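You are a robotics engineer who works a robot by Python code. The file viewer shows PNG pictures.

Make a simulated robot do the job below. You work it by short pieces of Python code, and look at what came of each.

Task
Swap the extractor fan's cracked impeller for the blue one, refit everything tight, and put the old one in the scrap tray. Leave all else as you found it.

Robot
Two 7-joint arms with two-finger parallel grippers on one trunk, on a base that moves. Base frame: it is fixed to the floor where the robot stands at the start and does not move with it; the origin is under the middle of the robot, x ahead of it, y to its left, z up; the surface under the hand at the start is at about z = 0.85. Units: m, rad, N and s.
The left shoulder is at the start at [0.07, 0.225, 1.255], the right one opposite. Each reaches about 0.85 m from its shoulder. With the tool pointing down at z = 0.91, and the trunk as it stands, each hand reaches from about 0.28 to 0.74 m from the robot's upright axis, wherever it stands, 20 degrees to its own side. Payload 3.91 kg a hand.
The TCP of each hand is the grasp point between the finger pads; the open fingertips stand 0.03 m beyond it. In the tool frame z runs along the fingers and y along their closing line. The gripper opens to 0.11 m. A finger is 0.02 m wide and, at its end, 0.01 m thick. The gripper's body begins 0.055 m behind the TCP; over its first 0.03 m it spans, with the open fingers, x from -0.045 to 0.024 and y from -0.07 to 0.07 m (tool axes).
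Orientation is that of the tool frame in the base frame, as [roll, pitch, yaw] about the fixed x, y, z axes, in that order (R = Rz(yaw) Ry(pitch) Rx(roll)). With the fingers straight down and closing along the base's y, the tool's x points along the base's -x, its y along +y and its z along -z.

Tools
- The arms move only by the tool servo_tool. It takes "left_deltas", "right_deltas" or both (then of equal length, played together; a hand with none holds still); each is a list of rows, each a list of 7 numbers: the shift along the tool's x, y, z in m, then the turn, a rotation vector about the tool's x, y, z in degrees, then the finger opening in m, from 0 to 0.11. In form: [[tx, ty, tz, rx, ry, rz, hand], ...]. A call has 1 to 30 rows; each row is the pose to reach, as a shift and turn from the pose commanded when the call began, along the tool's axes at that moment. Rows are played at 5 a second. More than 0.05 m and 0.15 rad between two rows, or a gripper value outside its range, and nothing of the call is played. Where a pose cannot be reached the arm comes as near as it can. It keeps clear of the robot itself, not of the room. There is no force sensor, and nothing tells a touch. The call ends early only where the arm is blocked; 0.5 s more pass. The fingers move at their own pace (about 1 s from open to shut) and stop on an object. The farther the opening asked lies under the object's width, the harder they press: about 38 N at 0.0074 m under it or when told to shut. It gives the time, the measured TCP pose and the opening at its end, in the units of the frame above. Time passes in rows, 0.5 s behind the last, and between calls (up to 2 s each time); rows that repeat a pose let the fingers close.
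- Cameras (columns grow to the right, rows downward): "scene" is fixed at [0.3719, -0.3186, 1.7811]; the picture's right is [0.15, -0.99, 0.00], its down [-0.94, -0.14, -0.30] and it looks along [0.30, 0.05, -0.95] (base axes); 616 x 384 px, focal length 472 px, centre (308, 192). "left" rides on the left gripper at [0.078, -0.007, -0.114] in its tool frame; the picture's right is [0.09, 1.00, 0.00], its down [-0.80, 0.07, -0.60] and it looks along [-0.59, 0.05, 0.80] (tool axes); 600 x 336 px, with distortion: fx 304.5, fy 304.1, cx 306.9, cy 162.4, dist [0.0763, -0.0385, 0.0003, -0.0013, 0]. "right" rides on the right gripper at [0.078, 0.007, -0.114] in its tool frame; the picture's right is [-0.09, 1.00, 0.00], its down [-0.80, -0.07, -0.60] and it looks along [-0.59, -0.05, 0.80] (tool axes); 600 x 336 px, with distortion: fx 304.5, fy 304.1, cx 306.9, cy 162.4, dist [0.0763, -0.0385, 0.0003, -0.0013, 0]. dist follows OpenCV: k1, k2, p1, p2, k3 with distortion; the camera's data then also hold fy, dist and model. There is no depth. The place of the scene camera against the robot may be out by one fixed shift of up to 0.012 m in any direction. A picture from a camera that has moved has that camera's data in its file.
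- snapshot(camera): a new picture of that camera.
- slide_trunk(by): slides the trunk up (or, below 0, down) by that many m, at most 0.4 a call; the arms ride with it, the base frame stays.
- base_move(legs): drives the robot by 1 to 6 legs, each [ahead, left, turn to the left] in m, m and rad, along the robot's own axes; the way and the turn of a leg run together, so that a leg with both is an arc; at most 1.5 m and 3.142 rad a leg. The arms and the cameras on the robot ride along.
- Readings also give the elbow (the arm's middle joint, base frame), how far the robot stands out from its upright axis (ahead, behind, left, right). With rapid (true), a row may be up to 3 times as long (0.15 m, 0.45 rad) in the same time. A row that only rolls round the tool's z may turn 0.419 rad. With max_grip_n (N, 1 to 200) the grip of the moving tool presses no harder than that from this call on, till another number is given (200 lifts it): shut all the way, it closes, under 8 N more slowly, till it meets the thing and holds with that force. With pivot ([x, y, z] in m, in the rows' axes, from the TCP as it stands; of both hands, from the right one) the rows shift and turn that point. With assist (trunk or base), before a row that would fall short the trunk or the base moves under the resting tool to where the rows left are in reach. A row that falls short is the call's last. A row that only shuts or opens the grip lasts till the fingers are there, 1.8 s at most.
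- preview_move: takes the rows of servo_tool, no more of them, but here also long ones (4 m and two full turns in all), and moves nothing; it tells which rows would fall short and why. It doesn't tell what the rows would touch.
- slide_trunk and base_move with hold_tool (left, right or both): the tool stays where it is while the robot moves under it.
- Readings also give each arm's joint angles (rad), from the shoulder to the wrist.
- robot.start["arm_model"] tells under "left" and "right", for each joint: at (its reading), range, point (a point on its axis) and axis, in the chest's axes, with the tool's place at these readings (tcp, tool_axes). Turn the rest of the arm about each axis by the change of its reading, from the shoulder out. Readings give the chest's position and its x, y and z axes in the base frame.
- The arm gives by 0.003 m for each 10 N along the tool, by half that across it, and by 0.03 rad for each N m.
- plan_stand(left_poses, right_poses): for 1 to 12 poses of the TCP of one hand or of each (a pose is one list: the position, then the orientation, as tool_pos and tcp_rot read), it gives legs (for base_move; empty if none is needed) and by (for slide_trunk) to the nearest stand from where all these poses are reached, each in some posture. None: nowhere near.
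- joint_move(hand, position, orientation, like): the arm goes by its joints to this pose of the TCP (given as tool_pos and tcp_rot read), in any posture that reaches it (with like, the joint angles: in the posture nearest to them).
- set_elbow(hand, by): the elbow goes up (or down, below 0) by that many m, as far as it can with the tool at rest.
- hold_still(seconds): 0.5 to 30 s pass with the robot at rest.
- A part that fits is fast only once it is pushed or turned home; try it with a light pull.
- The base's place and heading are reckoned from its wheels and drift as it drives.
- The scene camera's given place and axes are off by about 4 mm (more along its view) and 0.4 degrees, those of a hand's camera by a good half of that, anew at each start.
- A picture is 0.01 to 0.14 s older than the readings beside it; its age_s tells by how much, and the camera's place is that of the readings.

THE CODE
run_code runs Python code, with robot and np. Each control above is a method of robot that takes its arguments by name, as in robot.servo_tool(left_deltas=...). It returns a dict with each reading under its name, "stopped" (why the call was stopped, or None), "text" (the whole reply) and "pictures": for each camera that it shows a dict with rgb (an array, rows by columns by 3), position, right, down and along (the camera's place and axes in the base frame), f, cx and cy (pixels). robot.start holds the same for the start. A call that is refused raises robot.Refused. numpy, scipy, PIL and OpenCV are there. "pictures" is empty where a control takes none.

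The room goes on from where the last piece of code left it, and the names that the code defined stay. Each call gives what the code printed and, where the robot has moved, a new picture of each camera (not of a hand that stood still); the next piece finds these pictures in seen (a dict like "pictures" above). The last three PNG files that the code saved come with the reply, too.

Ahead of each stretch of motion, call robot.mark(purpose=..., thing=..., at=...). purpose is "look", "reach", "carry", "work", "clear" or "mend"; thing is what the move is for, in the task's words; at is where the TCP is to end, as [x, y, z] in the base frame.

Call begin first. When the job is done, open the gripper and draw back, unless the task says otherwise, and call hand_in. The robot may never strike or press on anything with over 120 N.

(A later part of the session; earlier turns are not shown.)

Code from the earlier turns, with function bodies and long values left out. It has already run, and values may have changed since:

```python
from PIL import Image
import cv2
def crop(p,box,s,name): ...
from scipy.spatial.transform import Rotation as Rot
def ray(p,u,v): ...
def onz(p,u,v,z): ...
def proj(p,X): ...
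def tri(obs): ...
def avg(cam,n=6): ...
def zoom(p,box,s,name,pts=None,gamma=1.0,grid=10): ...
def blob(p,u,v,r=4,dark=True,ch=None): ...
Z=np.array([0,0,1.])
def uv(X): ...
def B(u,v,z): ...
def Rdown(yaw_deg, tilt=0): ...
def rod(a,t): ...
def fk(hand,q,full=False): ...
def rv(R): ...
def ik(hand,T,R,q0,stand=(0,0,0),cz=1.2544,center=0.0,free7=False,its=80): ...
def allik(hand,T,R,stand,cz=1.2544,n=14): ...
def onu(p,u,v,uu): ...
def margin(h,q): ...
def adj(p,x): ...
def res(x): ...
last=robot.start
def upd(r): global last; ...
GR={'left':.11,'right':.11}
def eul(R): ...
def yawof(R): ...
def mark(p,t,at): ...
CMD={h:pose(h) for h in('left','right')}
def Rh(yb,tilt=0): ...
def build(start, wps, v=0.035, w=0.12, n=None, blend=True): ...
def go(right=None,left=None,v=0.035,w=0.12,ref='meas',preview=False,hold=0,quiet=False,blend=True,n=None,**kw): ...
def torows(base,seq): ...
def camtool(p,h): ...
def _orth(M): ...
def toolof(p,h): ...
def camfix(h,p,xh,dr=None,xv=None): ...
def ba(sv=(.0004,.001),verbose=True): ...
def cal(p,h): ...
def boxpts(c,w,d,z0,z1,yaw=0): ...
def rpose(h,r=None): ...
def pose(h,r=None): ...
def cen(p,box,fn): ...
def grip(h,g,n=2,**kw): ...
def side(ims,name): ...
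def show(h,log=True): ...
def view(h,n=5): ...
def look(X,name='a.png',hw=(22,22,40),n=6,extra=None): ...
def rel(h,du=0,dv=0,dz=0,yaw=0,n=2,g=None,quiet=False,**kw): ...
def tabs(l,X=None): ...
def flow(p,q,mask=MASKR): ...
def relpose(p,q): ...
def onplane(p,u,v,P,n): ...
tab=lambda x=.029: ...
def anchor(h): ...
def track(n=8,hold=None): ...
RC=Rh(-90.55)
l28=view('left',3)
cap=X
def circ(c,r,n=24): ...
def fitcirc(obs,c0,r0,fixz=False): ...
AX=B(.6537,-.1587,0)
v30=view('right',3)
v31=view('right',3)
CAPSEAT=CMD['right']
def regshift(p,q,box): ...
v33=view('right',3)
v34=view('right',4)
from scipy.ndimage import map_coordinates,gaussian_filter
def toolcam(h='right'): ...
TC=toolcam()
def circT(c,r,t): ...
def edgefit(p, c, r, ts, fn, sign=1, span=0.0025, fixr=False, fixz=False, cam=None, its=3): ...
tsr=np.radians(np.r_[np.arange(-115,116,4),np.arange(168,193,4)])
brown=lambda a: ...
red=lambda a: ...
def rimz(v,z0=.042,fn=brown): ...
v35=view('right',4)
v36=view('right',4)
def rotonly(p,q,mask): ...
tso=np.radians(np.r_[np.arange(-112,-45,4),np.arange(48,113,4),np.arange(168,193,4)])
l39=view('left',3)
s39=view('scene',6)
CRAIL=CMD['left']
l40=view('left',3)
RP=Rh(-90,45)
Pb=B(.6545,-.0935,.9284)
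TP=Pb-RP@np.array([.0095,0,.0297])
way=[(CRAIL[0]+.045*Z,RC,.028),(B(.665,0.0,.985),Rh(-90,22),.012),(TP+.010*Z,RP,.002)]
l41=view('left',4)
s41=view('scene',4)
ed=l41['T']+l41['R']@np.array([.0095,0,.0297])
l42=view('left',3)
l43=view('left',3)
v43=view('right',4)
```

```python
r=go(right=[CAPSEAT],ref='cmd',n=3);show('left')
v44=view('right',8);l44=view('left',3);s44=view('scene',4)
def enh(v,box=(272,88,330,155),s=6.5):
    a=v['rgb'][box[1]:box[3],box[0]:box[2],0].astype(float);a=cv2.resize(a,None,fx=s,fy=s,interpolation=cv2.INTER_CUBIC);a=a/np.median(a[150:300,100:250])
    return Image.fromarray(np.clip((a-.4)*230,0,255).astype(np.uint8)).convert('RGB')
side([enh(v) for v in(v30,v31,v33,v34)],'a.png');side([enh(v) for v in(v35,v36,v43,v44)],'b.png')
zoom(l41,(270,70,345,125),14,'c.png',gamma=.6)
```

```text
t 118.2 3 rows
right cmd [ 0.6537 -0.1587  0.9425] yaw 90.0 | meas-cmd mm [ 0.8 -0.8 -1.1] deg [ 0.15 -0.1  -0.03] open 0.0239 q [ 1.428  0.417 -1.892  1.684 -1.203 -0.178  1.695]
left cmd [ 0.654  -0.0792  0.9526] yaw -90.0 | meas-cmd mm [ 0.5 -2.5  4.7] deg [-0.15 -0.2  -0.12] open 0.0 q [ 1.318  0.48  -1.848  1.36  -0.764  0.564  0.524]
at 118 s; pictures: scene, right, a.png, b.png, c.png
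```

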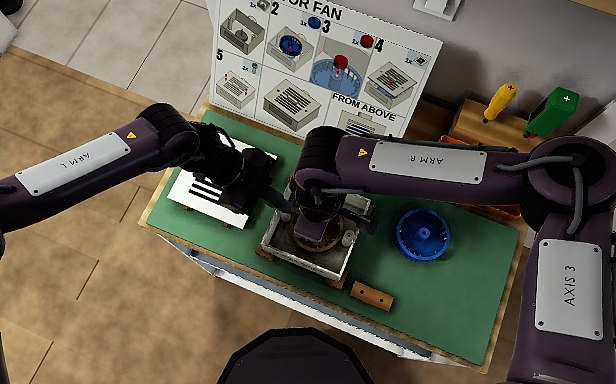

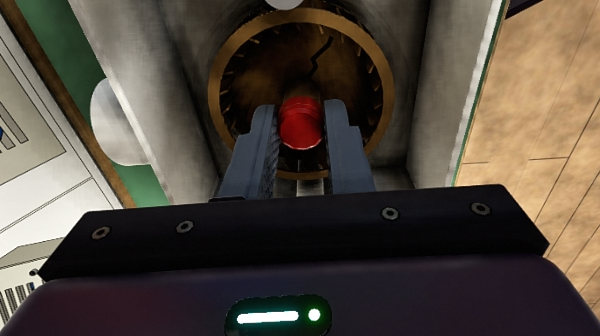

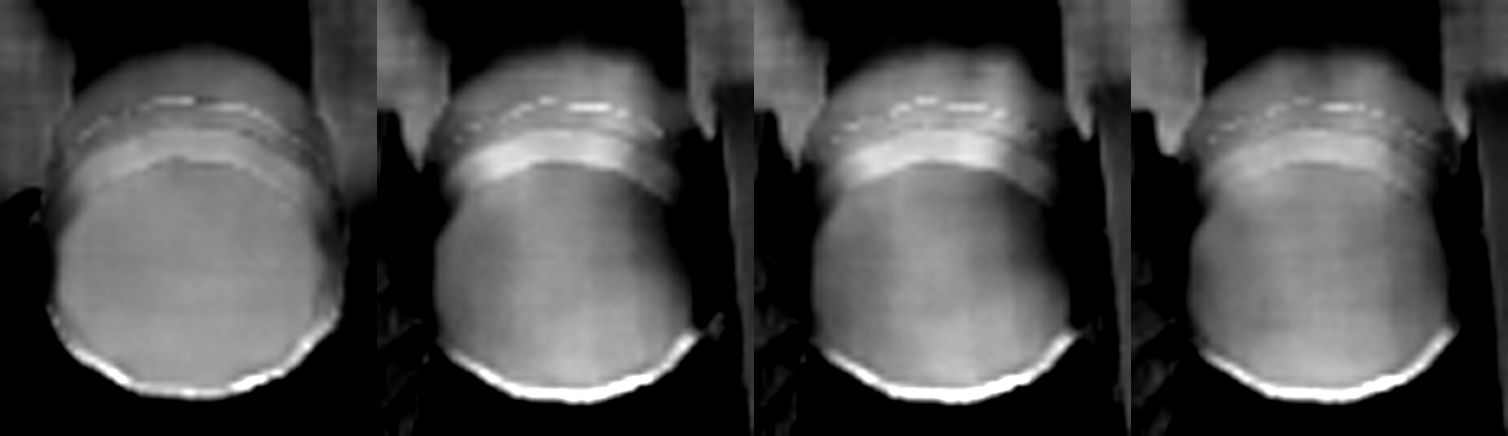

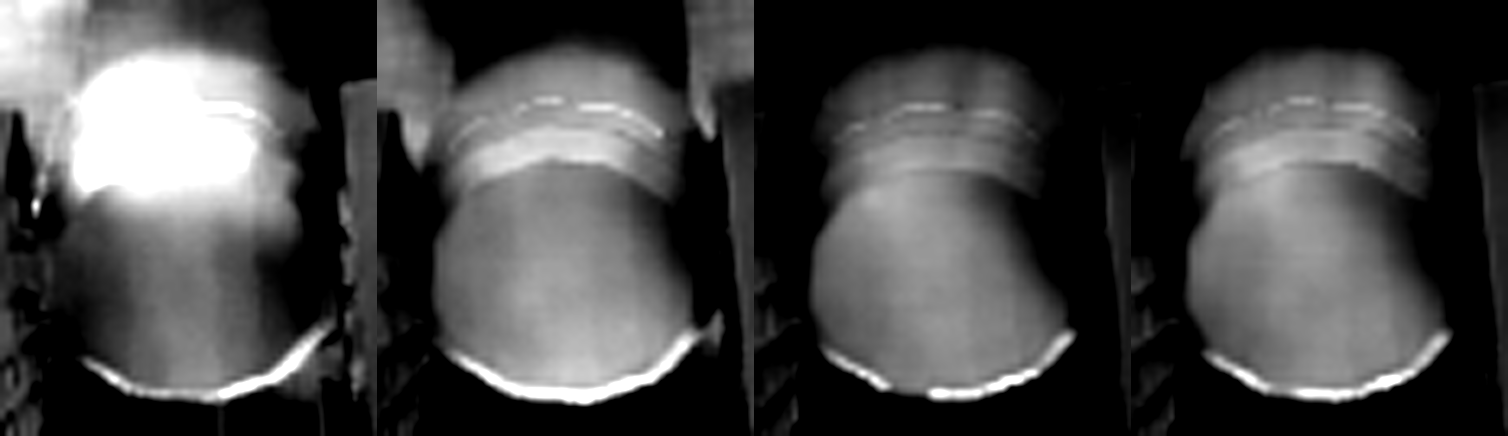

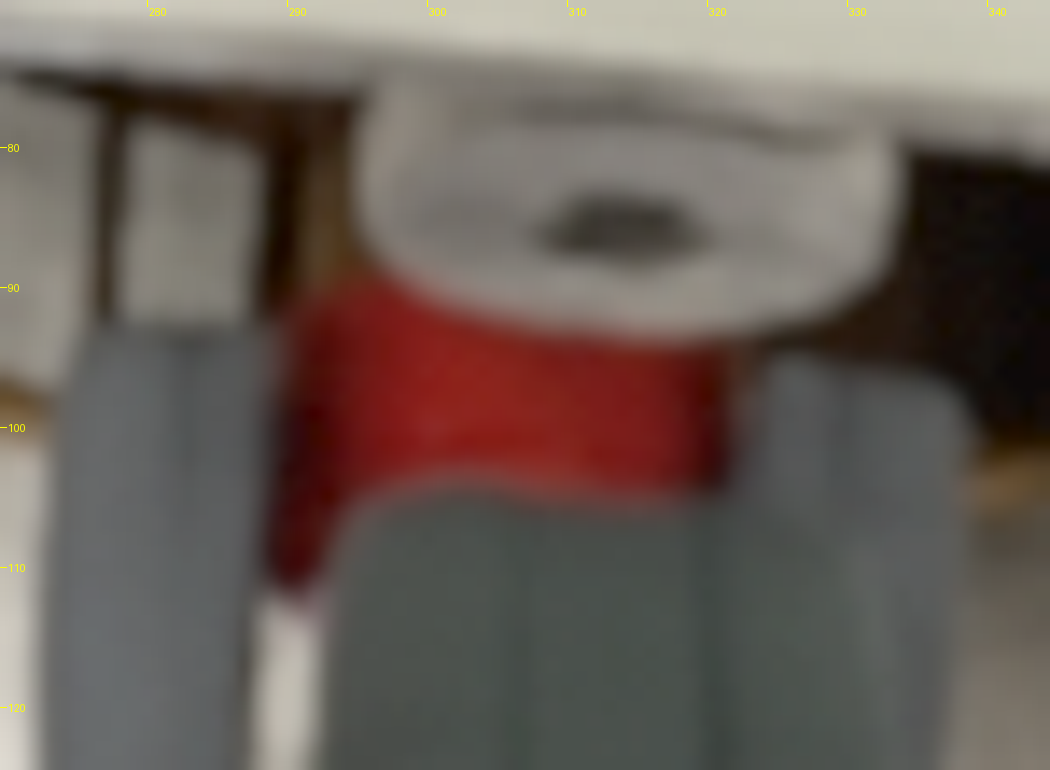

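```python
TO=B(.61,-.028,.997)
mark('clear','fan housing',TO)
r=go(left=[(CMD['left'][0]+.022*Z,RP,.0),(TO,Rh(-80,45),.07)],ref='cmd')
l45=view('left',6);v45=view('right',6)
def capmeas(n,v,fn=brown):
    xi,e,E=edgefit(v,[-.0007,0,capmeas.z-.001],.0455,tsr,fn,sign=-1,fixr=True,span=.0025)
    xo,e,E=edgefit(v,[-.0012,0,capmeas.z],.0520,tso,fn,sign=1,fixr=True,span=.0025)
    xb,e,E=edgefit(v,[-.001,0,.0335],.0125,np.radians(np.arange(-50,51,5)),red,fixr=True,fixz=True,span=.0015)
    print(n,'in',np.round(xi[:3]*1000,2),'out',np.round(xo[:3]*1000,2),'inv %.2f'%((xo[0]+.505*xo[2])*1000),'cap',np.round(xb[:2]*1000,2))
capmeas.z=.043
capmeas('45',v45)
mark('work','red cap',CAPSEAT[0])
go(right=[(CAPSEAT[0],Rh(220)),(CAPSEAT[0],Rh(350))],ref='cmd',w=.3,preview=True)
r=go(right=[(CAPSEAT[0],Rh(220)),(CAPSEAT[0],Rh(350))],ref='cmd',w=.3)
l46=view('left',6);v46=view('right',6);capmeas('46',v46)
u_,v_=proj(l45,cap).round().astype(int)
side([zoom(l,(u_-35,v_-35,u_+35,v_+25),11,None,gamma=.7) for l in(l45,l46)],'a.png')
```

```text
t 119.8 5 rows
left cmd [ 0.61  -0.028  0.997] yaw -80.0 | meas-cmd mm [ 0.6 -2.   0.4] deg [-0.04 -0.01 -0.07] open 0.0703 q [ 1.344  0.808 -1.792  1.681 -0.747  0.452  0.651]
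45 in [-0.83 -0.04 42.02] out [-1.46 -0.12 43.13] inv 20.32 cap [-0.88 -0.02]
18 rows; every row is in reach
t 123.8 18 rows
right cmd [ 0.6537 -0.1587  0.9425] yaw -10.0 | meas-cmd mm [ 0.4 -0.4  0.5] deg [ 0.08 -0.05  0.18] open 0.0239 q [ 1.756  0.234 -2.321  1.751 -0.846  0.056 -2.635]
46 in [-0.91 -0.03 43.03] out [-1.53 -0.19 43.86] inv 20.62 cap [-0.88 -0.09]
at 124 s; pictures: scene, right, left, a.png
```

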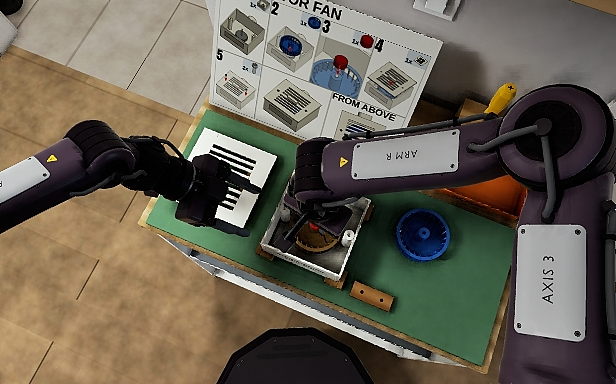

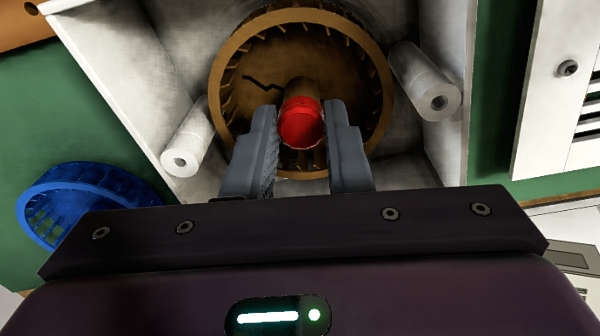

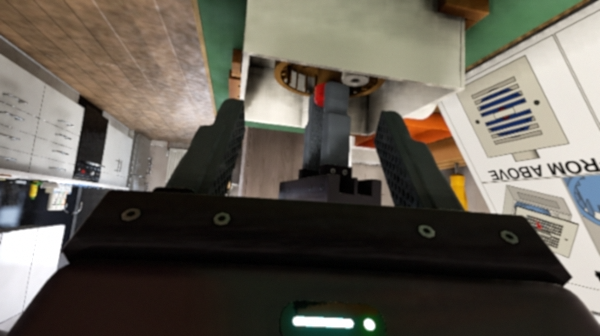

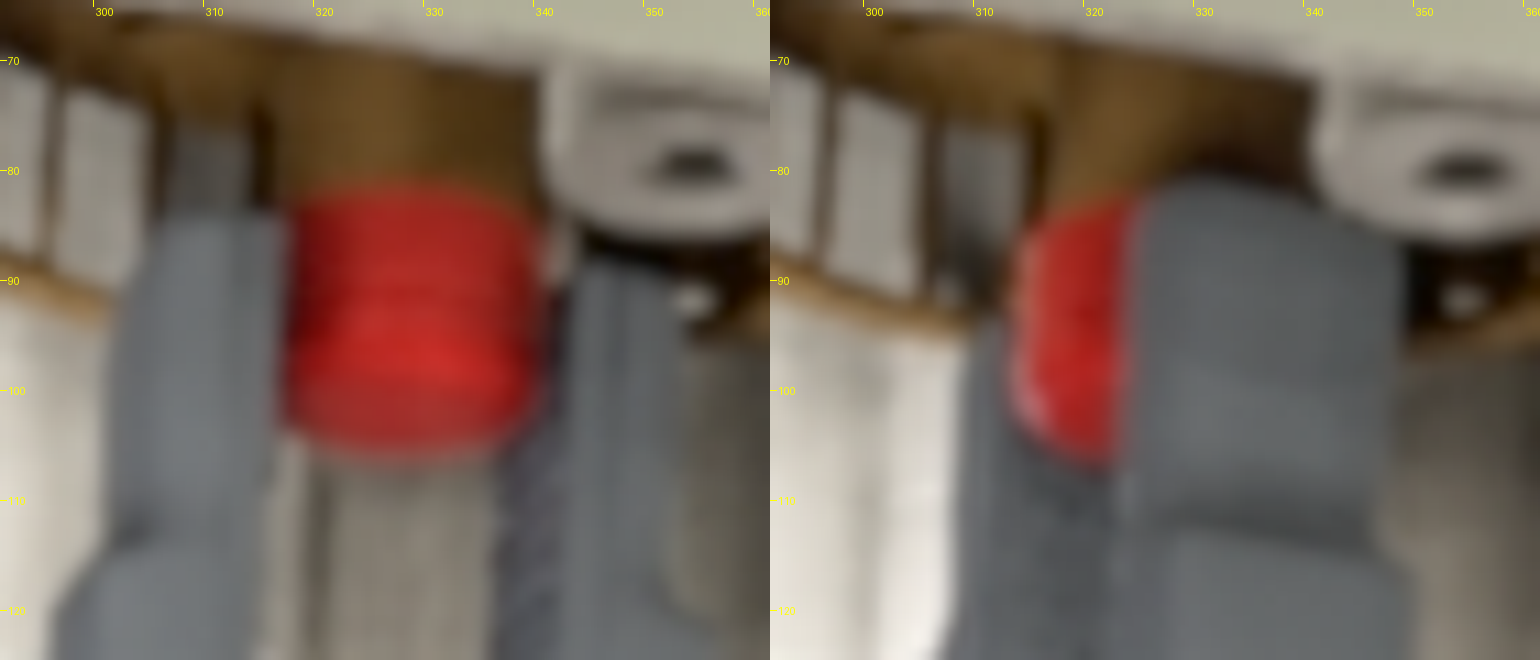

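```python
def rollrows(deg,g,z=0.,step=23.):
    n=int(np.ceil(abs(deg)/step))+1;t=np.arange(1,n+1)/n;ra=1/n
    s=np.where(t<ra+1e-9,t*t/(2*ra),np.where(t>1-ra-1e-9,1-ra-(1-t)**2/(2*ra),t-ra/2))/(1-ra)
    return [[0,0,-z,0,0,float(-deg*x),g] for x in s]
def play(h,rows,**kw):
    r=upd(robot.servo_tool(**{h+'_deltas':rows},**kw));e=rows[-1];T,R=CMD[h]
    CMD[h]=(T+R@np.array(e[:3]),R@Rot.from_rotvec(np.radians(e[3:6])).as_matrix());GR[h]=e[6]
    if r['stopped']: print('STOPPED',r['stopped'],r['text'])
    return r
def swing(deg,dz,g=.037):
    # let go, swing the wrist and follow the cap's height
    return play('right',[[0,0,0,0,0,0,g],[0,0,-dz,0,0,float(-np.sign(deg)*4),g]]+[r_[:5]+[r_[5]-np.sign(deg)*4,g] for r_ in rollrows(deg-np.sign(deg)*4,g,dz,23.5)])
def turn(deg,dz,g=0.,step=23.):
    return play('right',[[0,0,0,0,0,0,g],[0,0,-dz,0,0,float(-np.sign(deg)*4),g]]+[r_[:5]+[r_[5]-np.sign(deg)*4,g] for r_ in rollrows(deg-np.sign(deg)*4,g,dz,step)])
def captop(l):
    a=gaussian_filter(red(l['rgb'].astype(float)),.6)[:,321:334].mean(1);g=-np.gradient(a);k=g[95:125].argmax()+95;w=np.clip(g[k-3:k+4]-.3*g[k],0,None);return (np.arange(k-3,k+4)*w).sum()/w.sum()
mark('work','red cap',CAPSEAT[0]+.002*Z)
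swing(-322,.0006);show('right')
l47=view('left',3)
turn(330,.0016);show('right')
v48=view('right',4);capmeas.z=.045;capmeas('48',v48);print(last['time_s'])
side([zoom(l,(u_-35,v_-35,u_+35,v_+25),11,None,gamma=.7) for l in(l45,l47)],'a.png')
```

```text
right cmd [ 0.6537 -0.1587  0.9431] yaw 28.0 | meas-cmd mm [ 0.2 -0.  -0.6] deg [ 0.23 -0.1  -0.41] open 0.0368 q [ 1.321  0.44  -1.761  1.662 -1.286 -0.258  2.733]
right cmd [ 0.6537 -0.1587  0.9447] yaw -2.0 | meas-cmd mm [-0.5  1.2 -1.5] deg [-0.01  0.06 -0.2 ] open 0.0239 q [ 1.744  0.222 -2.335  1.737 -0.831  0.052 -2.768]
48 in [-0.48 -0.03 43.16] out [-1.09 -0.19 44.4 ] inv 21.34 cap [-0.68 -0.13]
132.7
at 133 s; pictures: scene, right, a.png
```

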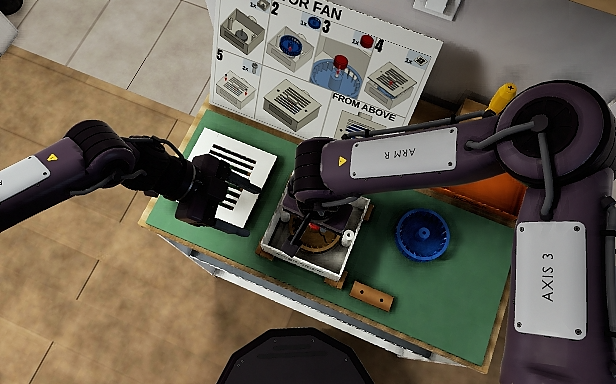

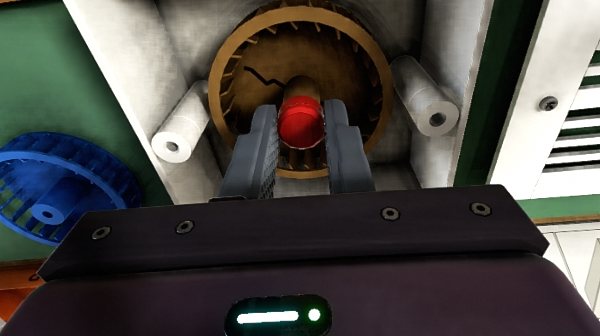

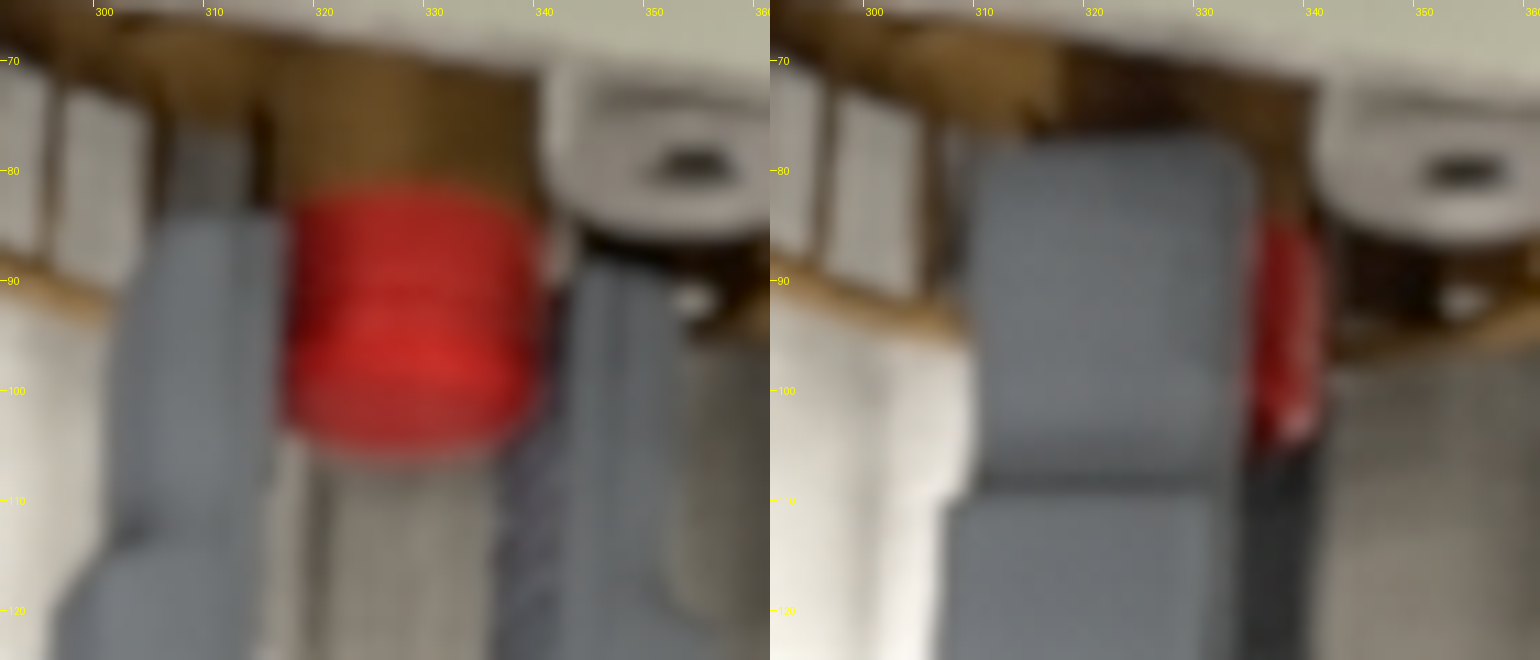

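```python
def caprise(v,guess,fn=brown,base=.0212):
    xo,e,E=edgefit(v,[-.0012,0,.043+guess],.0520,tso,fn,sign=1,fixr=True,span=.003)
    xb,e2,E=edgefit(v,[-.001,0,.0335],.0125,np.radians(np.arange(-50,51,5)),red,fixr=True,fixz=True,span=.002)
    h=(xo[0]+.505*xo[2]-xb[0]-base)/.505;print('   out',np.round(xo[:3]*1000,2),round(e,2),'cap',np.round(xb[:2]*1000,2),'rise %.2f mm'%(h*1000));return h
rise=caprise(v48,.0015);total=590
for k in range(2):
    swing(-330,CAPSEAT[0][2]+rise-CMD['right'][0][2])
    turn(330,.0024);total+=330;show('right')
    v=view('right',4);h=caprise(v,rise+.001);print(total,last['time_s'])
    d=h-rise;rise=h
    if abs(d-.00097)>.0006: break
l49=view('left',4);v49=v
side([zoom(l,(u_-35,v_-35,u_+35,v_+25),11,None,gamma=.7) for l in(l46,l49)],'a.png')
```

```text
out [-1.09 -0.2  44.41] 0.05 cap [-0.69 -0.11] rise 1.63 mm
right cmd [ 0.6537 -0.1587  0.9465] yaw -2.0 | meas-cmd mm [-0.3  0.6 -1.7] deg [0.08 0.09 0.15] open 0.0237 q [ 1.754  0.234 -2.323  1.751 -0.841  0.054 -2.773]
   out [-0.74 -0.21 45.21] 0.03 cap [-0.41 -0.09] rise 2.58 mm
920 141.5
right cmd [ 0.6537 -0.1587  0.9475] yaw -2.0 | meas-cmd mm [-1.1  0.9 -2.3] deg [ 0.01  0.05 -0.12] open 0.0238 q [ 1.787  0.206 -2.367  1.759 -0.799  0.077 -2.738]
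   out [-1.01 -0.17 45.59] 0.06 cap [-0.86 -0.14] rise 3.31 mm
1250 150.3
at 150 s; pictures: scene, a.png
```

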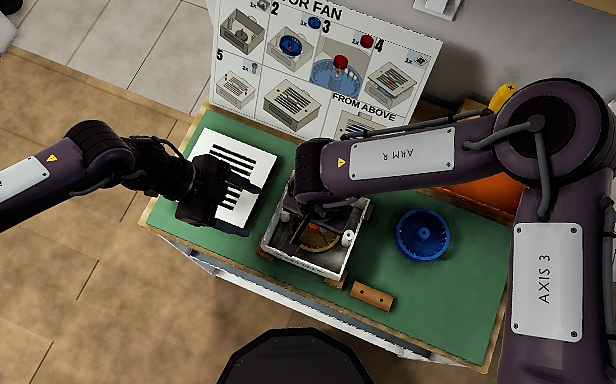

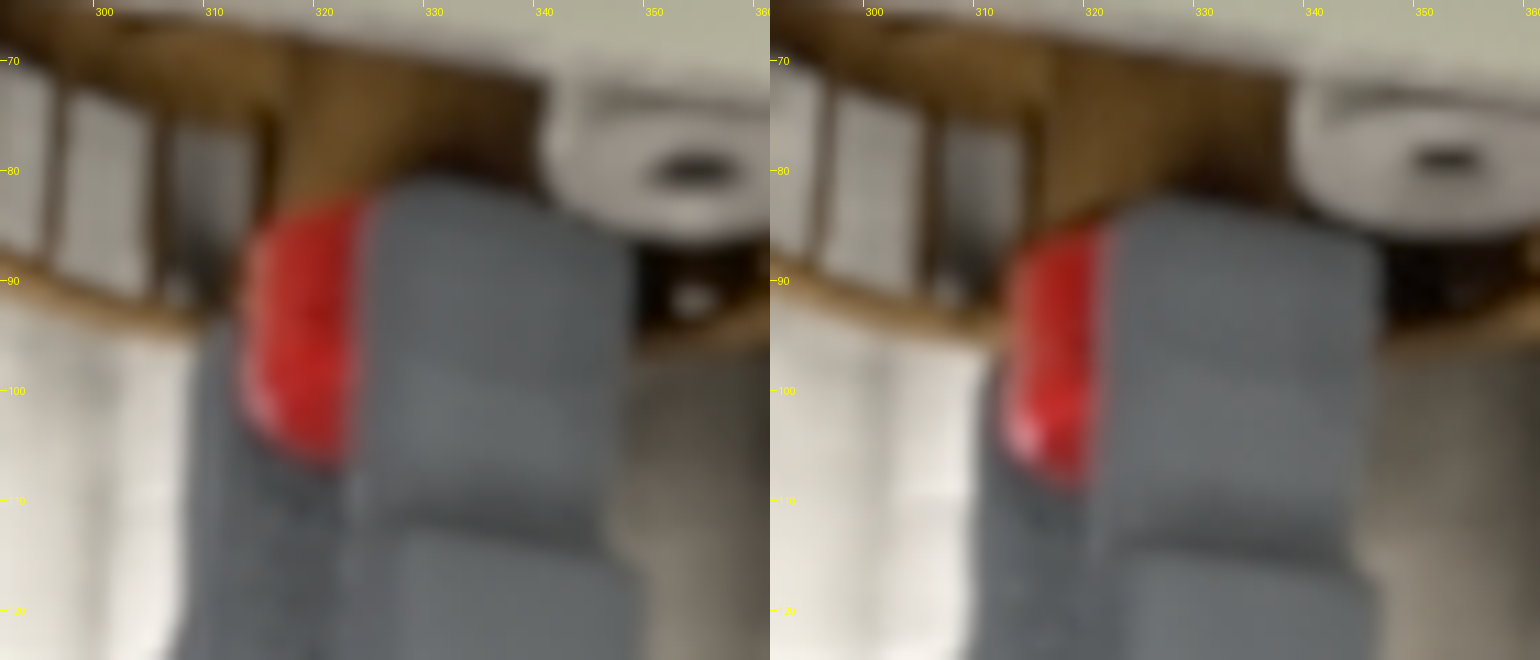

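```python
for k in range(2):
    swing(-330,CAPSEAT[0][2]+rise-.0004-CMD['right'][0][2])
    turn(330,.0024);total+=330;show('right')
    v=view('right',4);h=caprise(v,rise+.001);print(total,last['time_s'])
    d=h-rise;rise=h
    if abs(d-.0009)>.0005: break
l50=view('left',4);v50=v
side([zoom(l,(u_-35,v_-35,u_+35,v_+25),11,None,gamma=.7) for l in(l49,l50)],'a.png')
```

```text
right cmd [ 0.6537 -0.1587  0.9478] yaw -2.0 | meas-cmd mm [-0.1  0.9 -0.1] deg [ 0.3  -0.08  0.08] open 0.0238 q [ 1.752  0.236 -2.327  1.751 -0.836  0.049 -2.773]
   out [-0.85 -0.61 47.62] 0.05 cap [-0.61 -0.11] rise 5.16 mm
1580 159.7
at 160 s; pictures: scene, a.png
```

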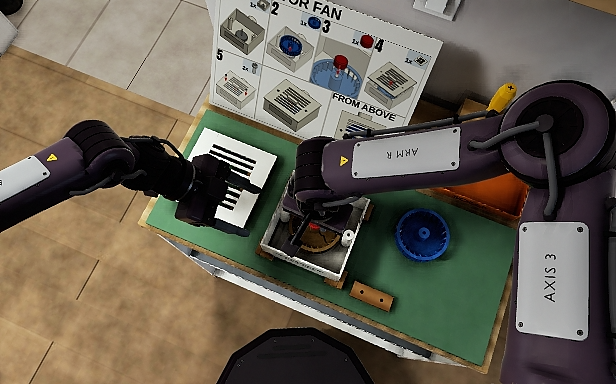

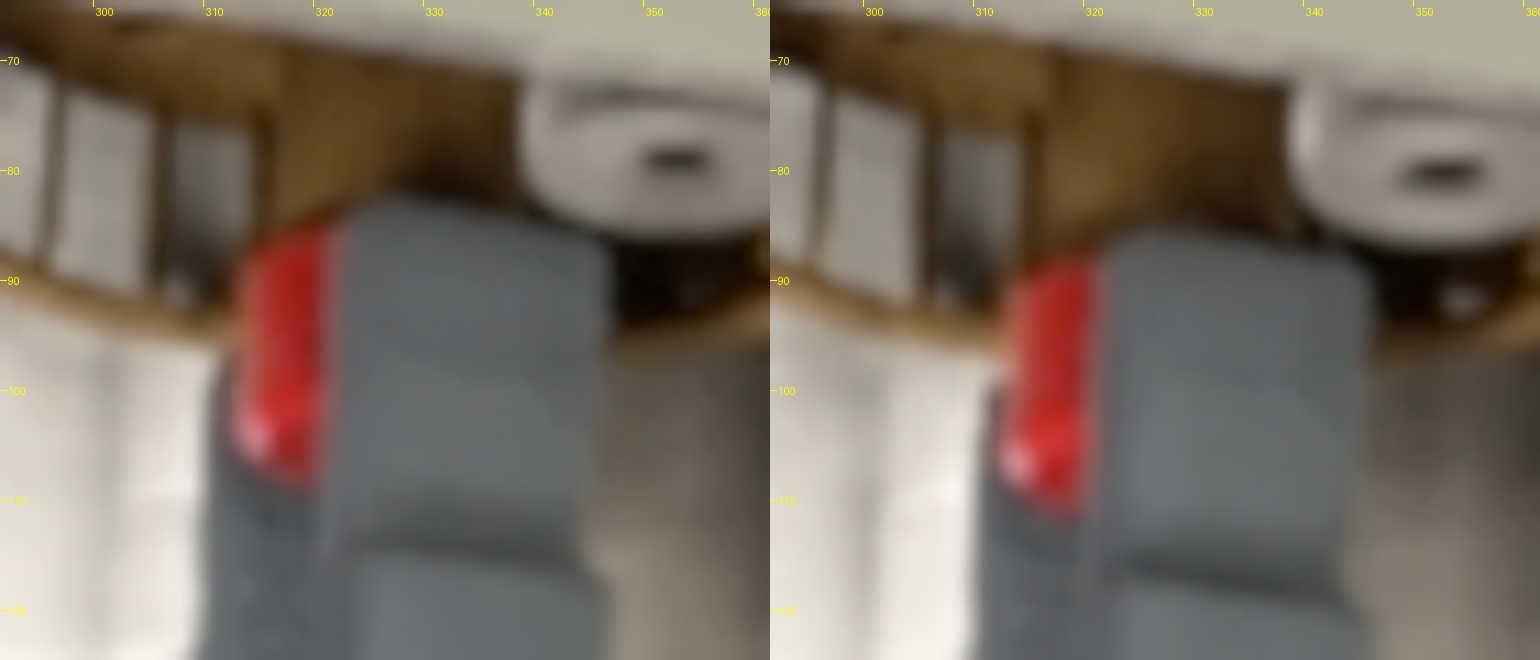

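```python
CAPFREE=CMD['right']
CP=B(.635,-.315,0)
mark('carry','red cap to the mat',CP+.888*Z)
r=rel('right',0,0,14,n=3)
v51=view('right',4);l51=view('left',4);s51=view('scene',3)
Tm,Rm=rpose('right');print(Tm[2]-CMD['right'][0][2])
side([zoom(l51,(u_-35,v_-35,u_+35,v_+35),10,None,gamma=.7),zoom(v51,(200,10,420,200),3.7,None,gamma=.7)],'a.png')
```

```text
t 160.8 3 rows
right cmd [ 0.6537 -0.1587  0.9618] yaw -2.0 | meas-cmd mm [ 0.1  1.3 -1.1] deg [ 0.27  0.05 -0.1 ] open 0.0238 q [ 1.784  0.248 -2.309  1.775 -0.857  0.068 -2.759]
-0.0011090861481507508
at 161 s; pictures: scene, right, a.png
```

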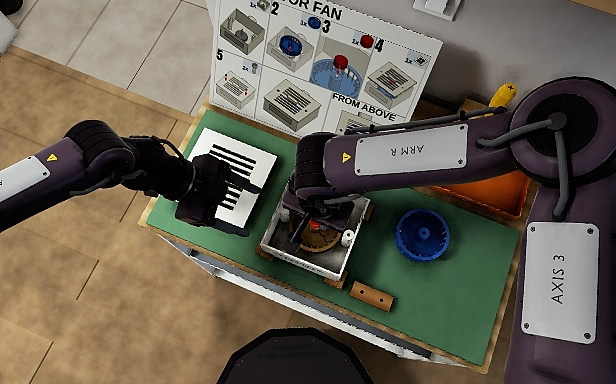

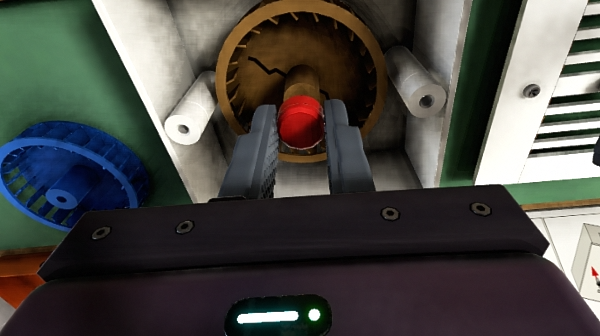

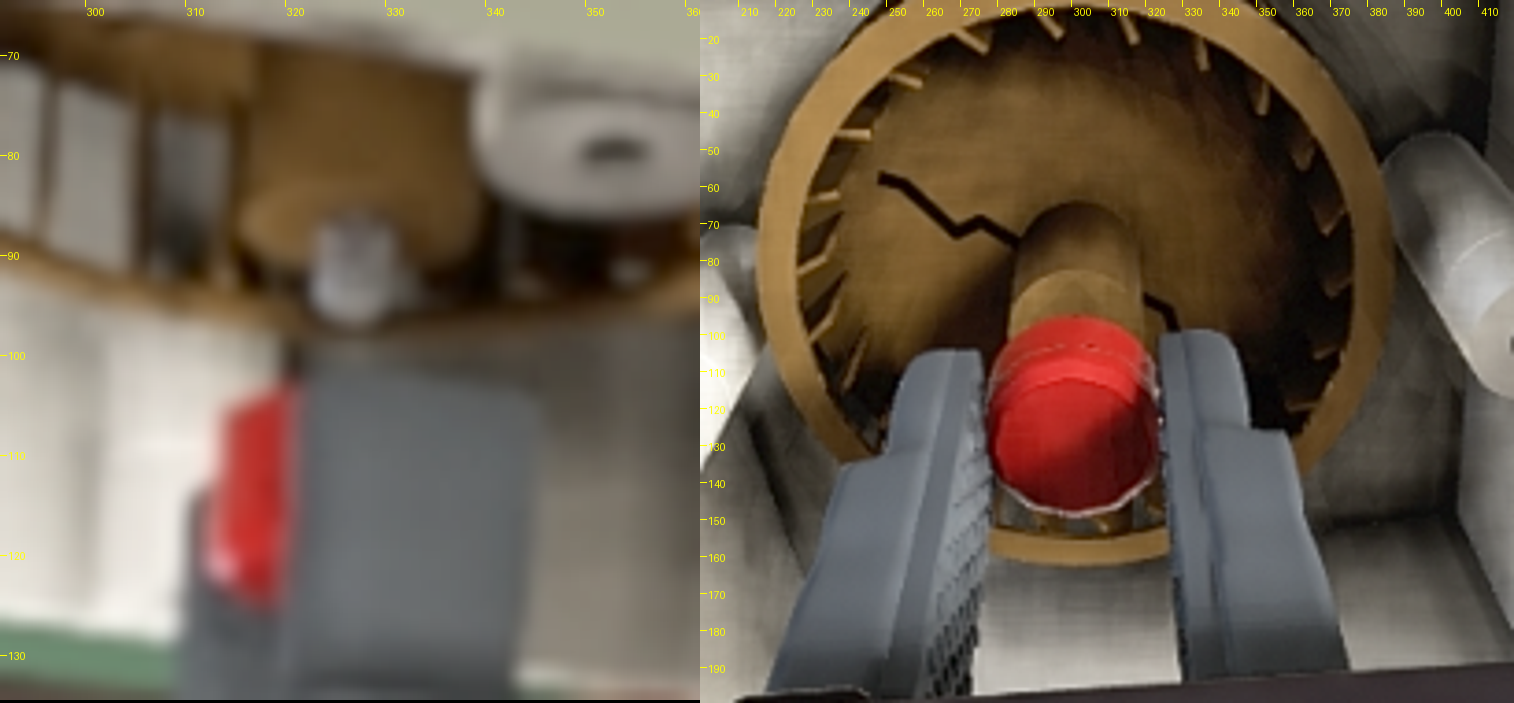

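```python
RK=Rh(270)
way=[(AX+.985*Z,Rh(350)),(B(.640,-.29,.98),Rh(285)),(CP+.93*Z,RK),(CP+.897*Z,RK)]
go(right=way,ref='cmd',preview=True)
r=go(right=way,ref='cmd')
v52=view('right',2)
r=go(right=[(CP+.8870*Z,RK)],ref='cmd',n=3)
v53=view('right',3)
side([zoom(v,(150,0,450,200),2.6,None,gamma=.7,grid=20) for v in(v52,v53)],'a.png')
```

```text
16 rows; every row is in reach
t 164.3 16 rows
right cmd [ 0.635 -0.315  0.897] yaw -90.0 | meas-cmd mm [-0.  -0.4 -0.7] deg [ 0.17 -0.2   0.05] open 0.0238 q [ 1.454  0.843 -2.182  1.997 -0.939 -0.349 -1.639]
t 165.1 3 rows
right cmd [ 0.635 -0.315  0.887] yaw -90.0 | meas-cmd mm [ 0.1 -0.   4.1] deg [ 0.09 -0.19  0.13] open 0.0238 q [ 1.442  0.831 -2.182  1.976 -0.93  -0.347 -1.649]
at 165 s; pictures: scene, right, a.png
```

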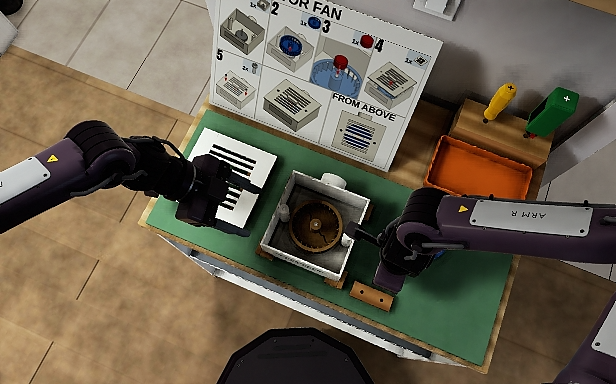

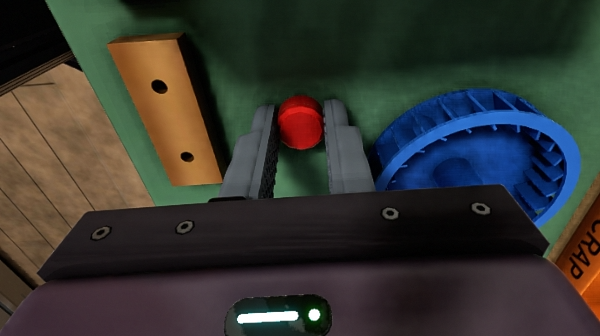

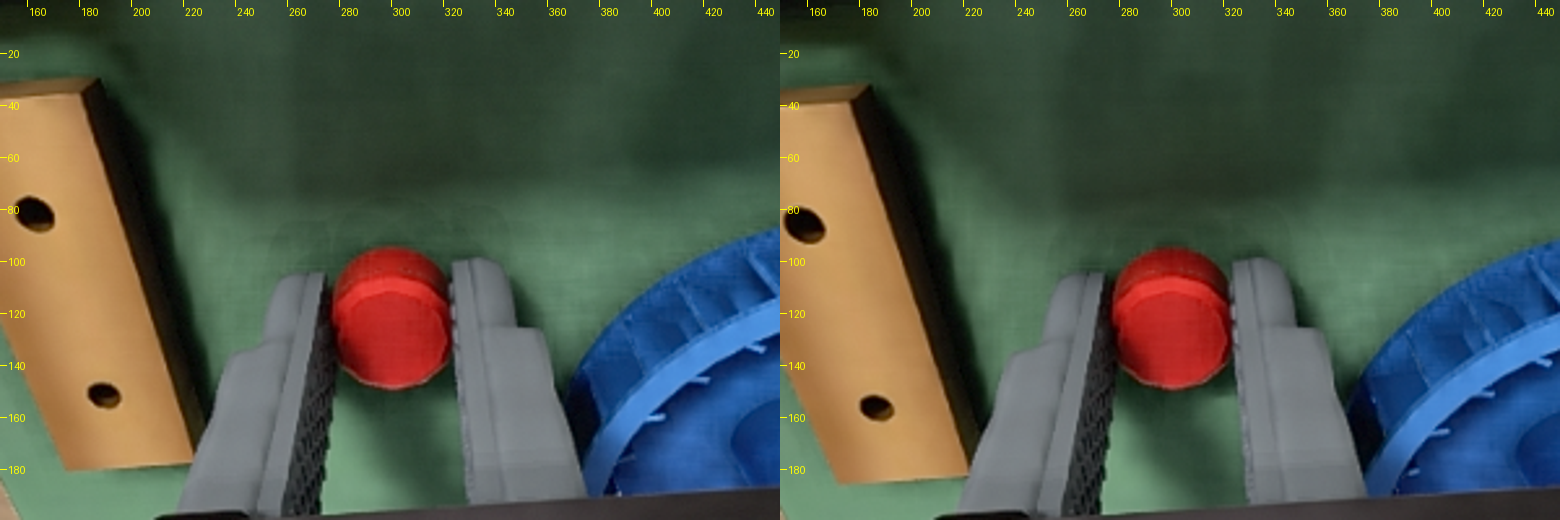

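```python
mark('clear','red cap',CP+.975*Z)
play('right',[[0,0,-.0042,0,0,0,0.],[0,0,-.0042,0,0,0,.038]])
CAPMAT=CMD['right'];show('right')
v54=view('right',3)
mark('reach','cracked impeller',AX+.918*Z)
r=go(right=[(CP+.975*Z,),(B(.651,-.18,.98),),(AX+.958*Z,)],ref='cmd')
v55=view('right',6);l55=view('left',4);s55=view('scene',3)
side([zoom(v54,(260,80,345,165),6,None,gamma=.7),zoom(v55,(200,0,420,200),4.5,None,proj(v55,np.vstack([circ(AX+.909*Z,.011,12),AX+.916*Z,circ(AX+.9005*Z,.052)])),gamma=.7)],'a.png')
```

```text
right cmd [ 0.635  -0.315   0.8912] yaw -90.0 | meas-cmd mm [-0.2  0.1 -1.3] deg [ 0.09 -0.09  0.14] open 0.0375 q [ 1.44   0.831 -2.183  1.977 -0.93  -0.347 -1.648]
t 168.5 10 rows
right cmd [ 0.6537 -0.1587  0.958 ] yaw -90.0 | meas-cmd mm [-1.  -0.1 -1. ] deg [ 0.03 -0.15  0.03] open 0.0375 q [ 1.543  0.396 -1.979  1.735 -1.159 -0.098 -1.381]
at 169 s; pictures: scene, right, a.png
```

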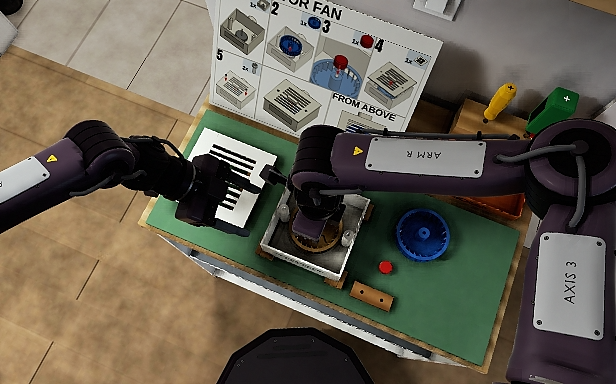

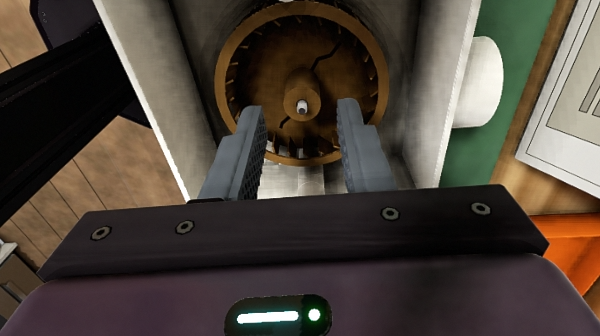

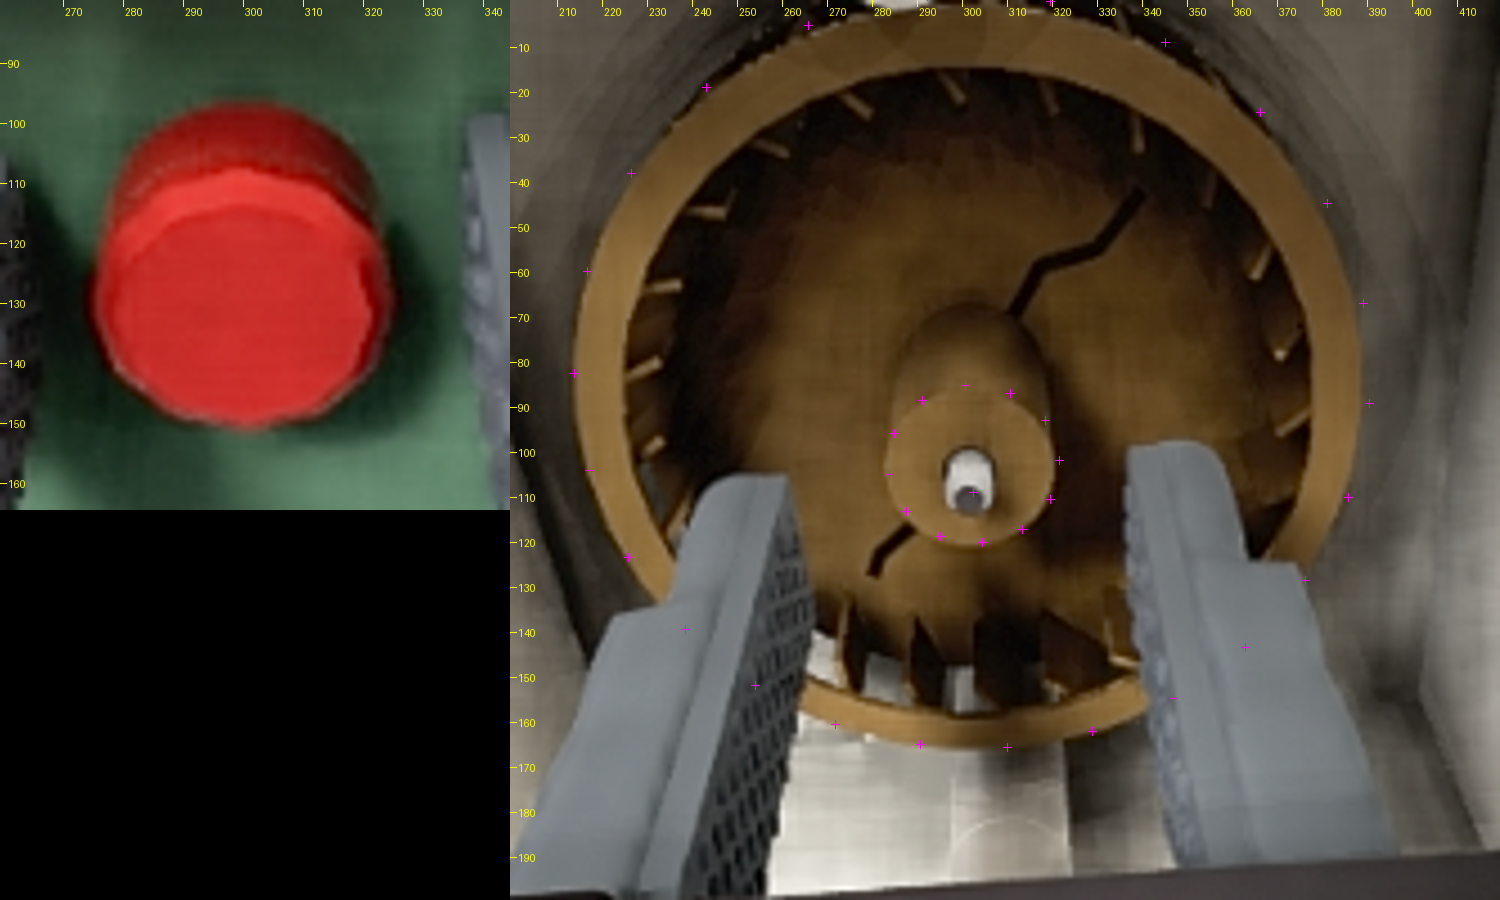

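```python
def impfit(v,zr,fn,c=(0,0),pr=True,zh=-.009,hub_ts=np.radians(np.arange(115,246,6))):
    xo,e,E=edgefit(v,[c[0],c[1],zr],.0520,tso,fn,sign=1,fixr=True,span=.003)
    xo,e,E=edgefit(v,xo[:3],.0520,tso,fn,sign=1,fixr=True,span=.0015)
    xi,e2,E2=edgefit(v,xo[:3],.0455,tsr,fn,sign=-1,fixr=True,fixz=True,span=.0015)
    if pr: print('outer',np.round(xo[:3]*1000,2),round(e,2),'inner',np.round(xi[:3]*1000,2),round(e2,2))
    return (xo[:3]+xi[:3])/2,np.vstack([E,E2])
x,E=impfit(v55,.057,brown)
P=onz(TC,301.3,110.7,x[2]-.016);print('shaft top',P*1000)
T,R=CMD['right'];axis=T+R@np.array([x[0],x[1],0]);print(uv(axis))
GI=axis*[1,1,0]+.9195*Z
mark('reach','cracked impeller',GI)
r=go(right=[(GI,RK,.034)],ref='cmd',n=5)
v56=view('right',4);x56,E=impfit(v56,.0185,brown)
r=grip('right',0.,n=1);show('right')
v57=view('right',4);x57,E=impfit(v57,.0185,brown)
ISEAT=CMD['right']
side([zoom(v,(180,30,420,200),3.3,None,E,gamma=.7) for v in(v56,v57)],'a.png')
```

```text
outer [-1.16  0.13 57.86] 0.07 inner [-0.69  0.19 57.86] 0.12
shaft top [-1.3849  0.0316 41.8646]
[ 0.6539 -0.1596  0.958 ]
t 169.8 5 rows
right cmd [ 0.6539 -0.1596  0.9195] yaw -90.0 | meas-cmd mm [ 0.1  0.7 -0.4] deg [ 0.52 -0.17 -0.22] open 0.0346 q [ 1.47   0.375 -2.019  1.662 -1.086 -0.143 -1.428]
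outer [-0.76 -0.62 19.8 ] 0.05 inner [-0.4  -0.62 19.8 ] 0.05
t 170.6 opening 0.0208
right cmd [ 0.6539 -0.1596  0.9195] yaw -90.0 | meas-cmd mm [-0.2  1.5 -0.9] deg [ 0.39  0.03 -0.22] open 0.0208 q [ 1.468  0.374 -2.019  1.658 -1.086 -0.141 -1.428]
outer [-0.3  -0.1  18.63] 0.06 inner [ 0.32 -0.1  18.63] 0.11
at 171 s; pictures: scene, right, a.png
```

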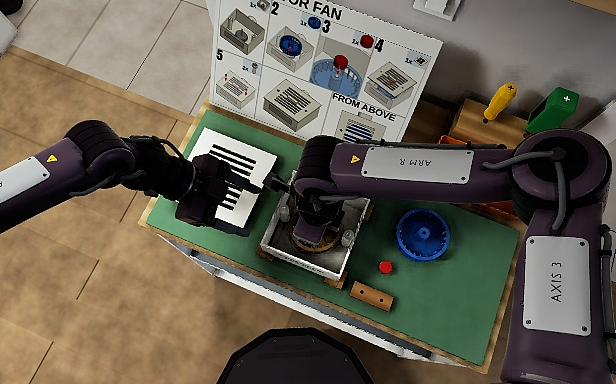

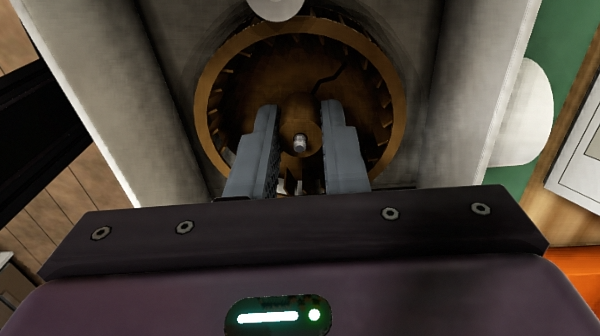

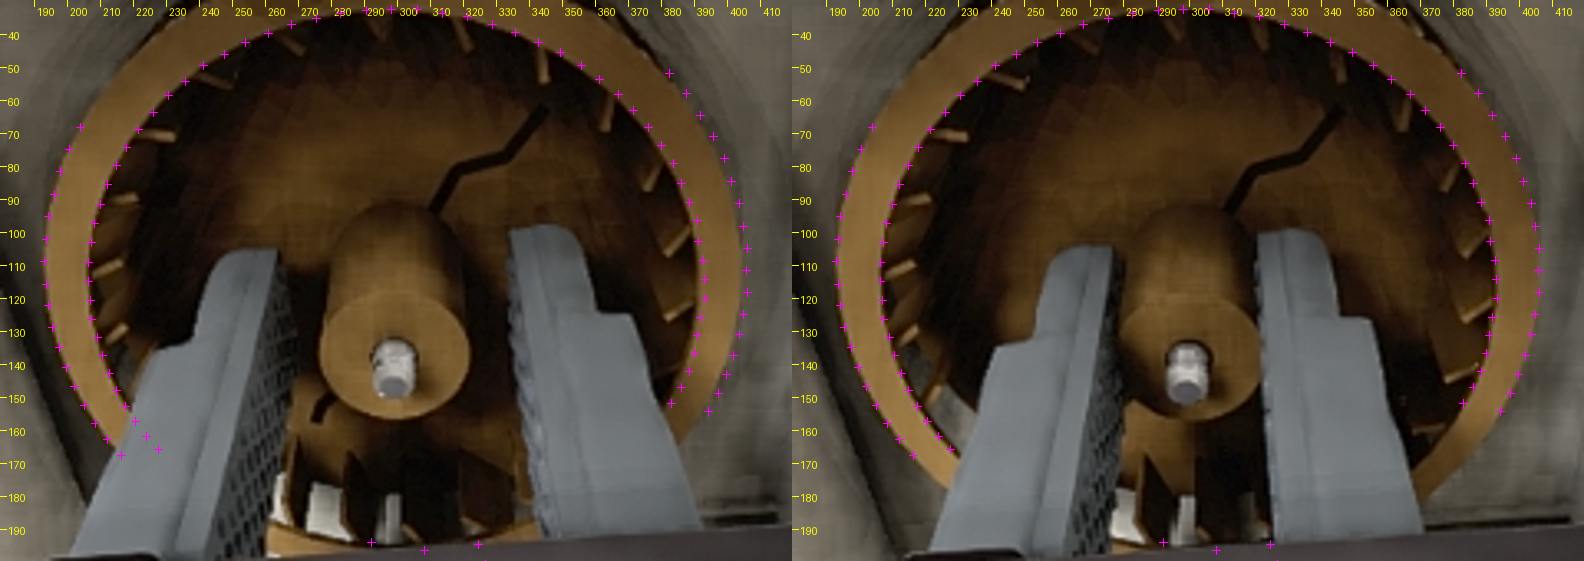

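```python
l57=view('left',3)
mark('work','cracked impeller',ISEAT[0]+.07*Z)
r=rel('right',0,0,6,n=3)
v58=view('right',3);l58=view('left',3)
print(regshift(l57,l58,(250,20,460,62)))
side([zoom(v,(260,100,340,170),9,None,gamma=.7) for v in(v57,v58)],'a.png')
```

```text
t 171.5 3 rows
right cmd [ 0.6539 -0.1596  0.9255] yaw -90.0 | meas-cmd mm [-0.2  0.6 -1.3] deg [ 0.41 -0.05 -0.19] open 0.0208 q [ 1.478  0.377 -2.012  1.672 -1.098 -0.136 -1.421]
(array([-0.14, -0.36]), 0.992)
at 171 s; pictures: scene, right, a.png
```

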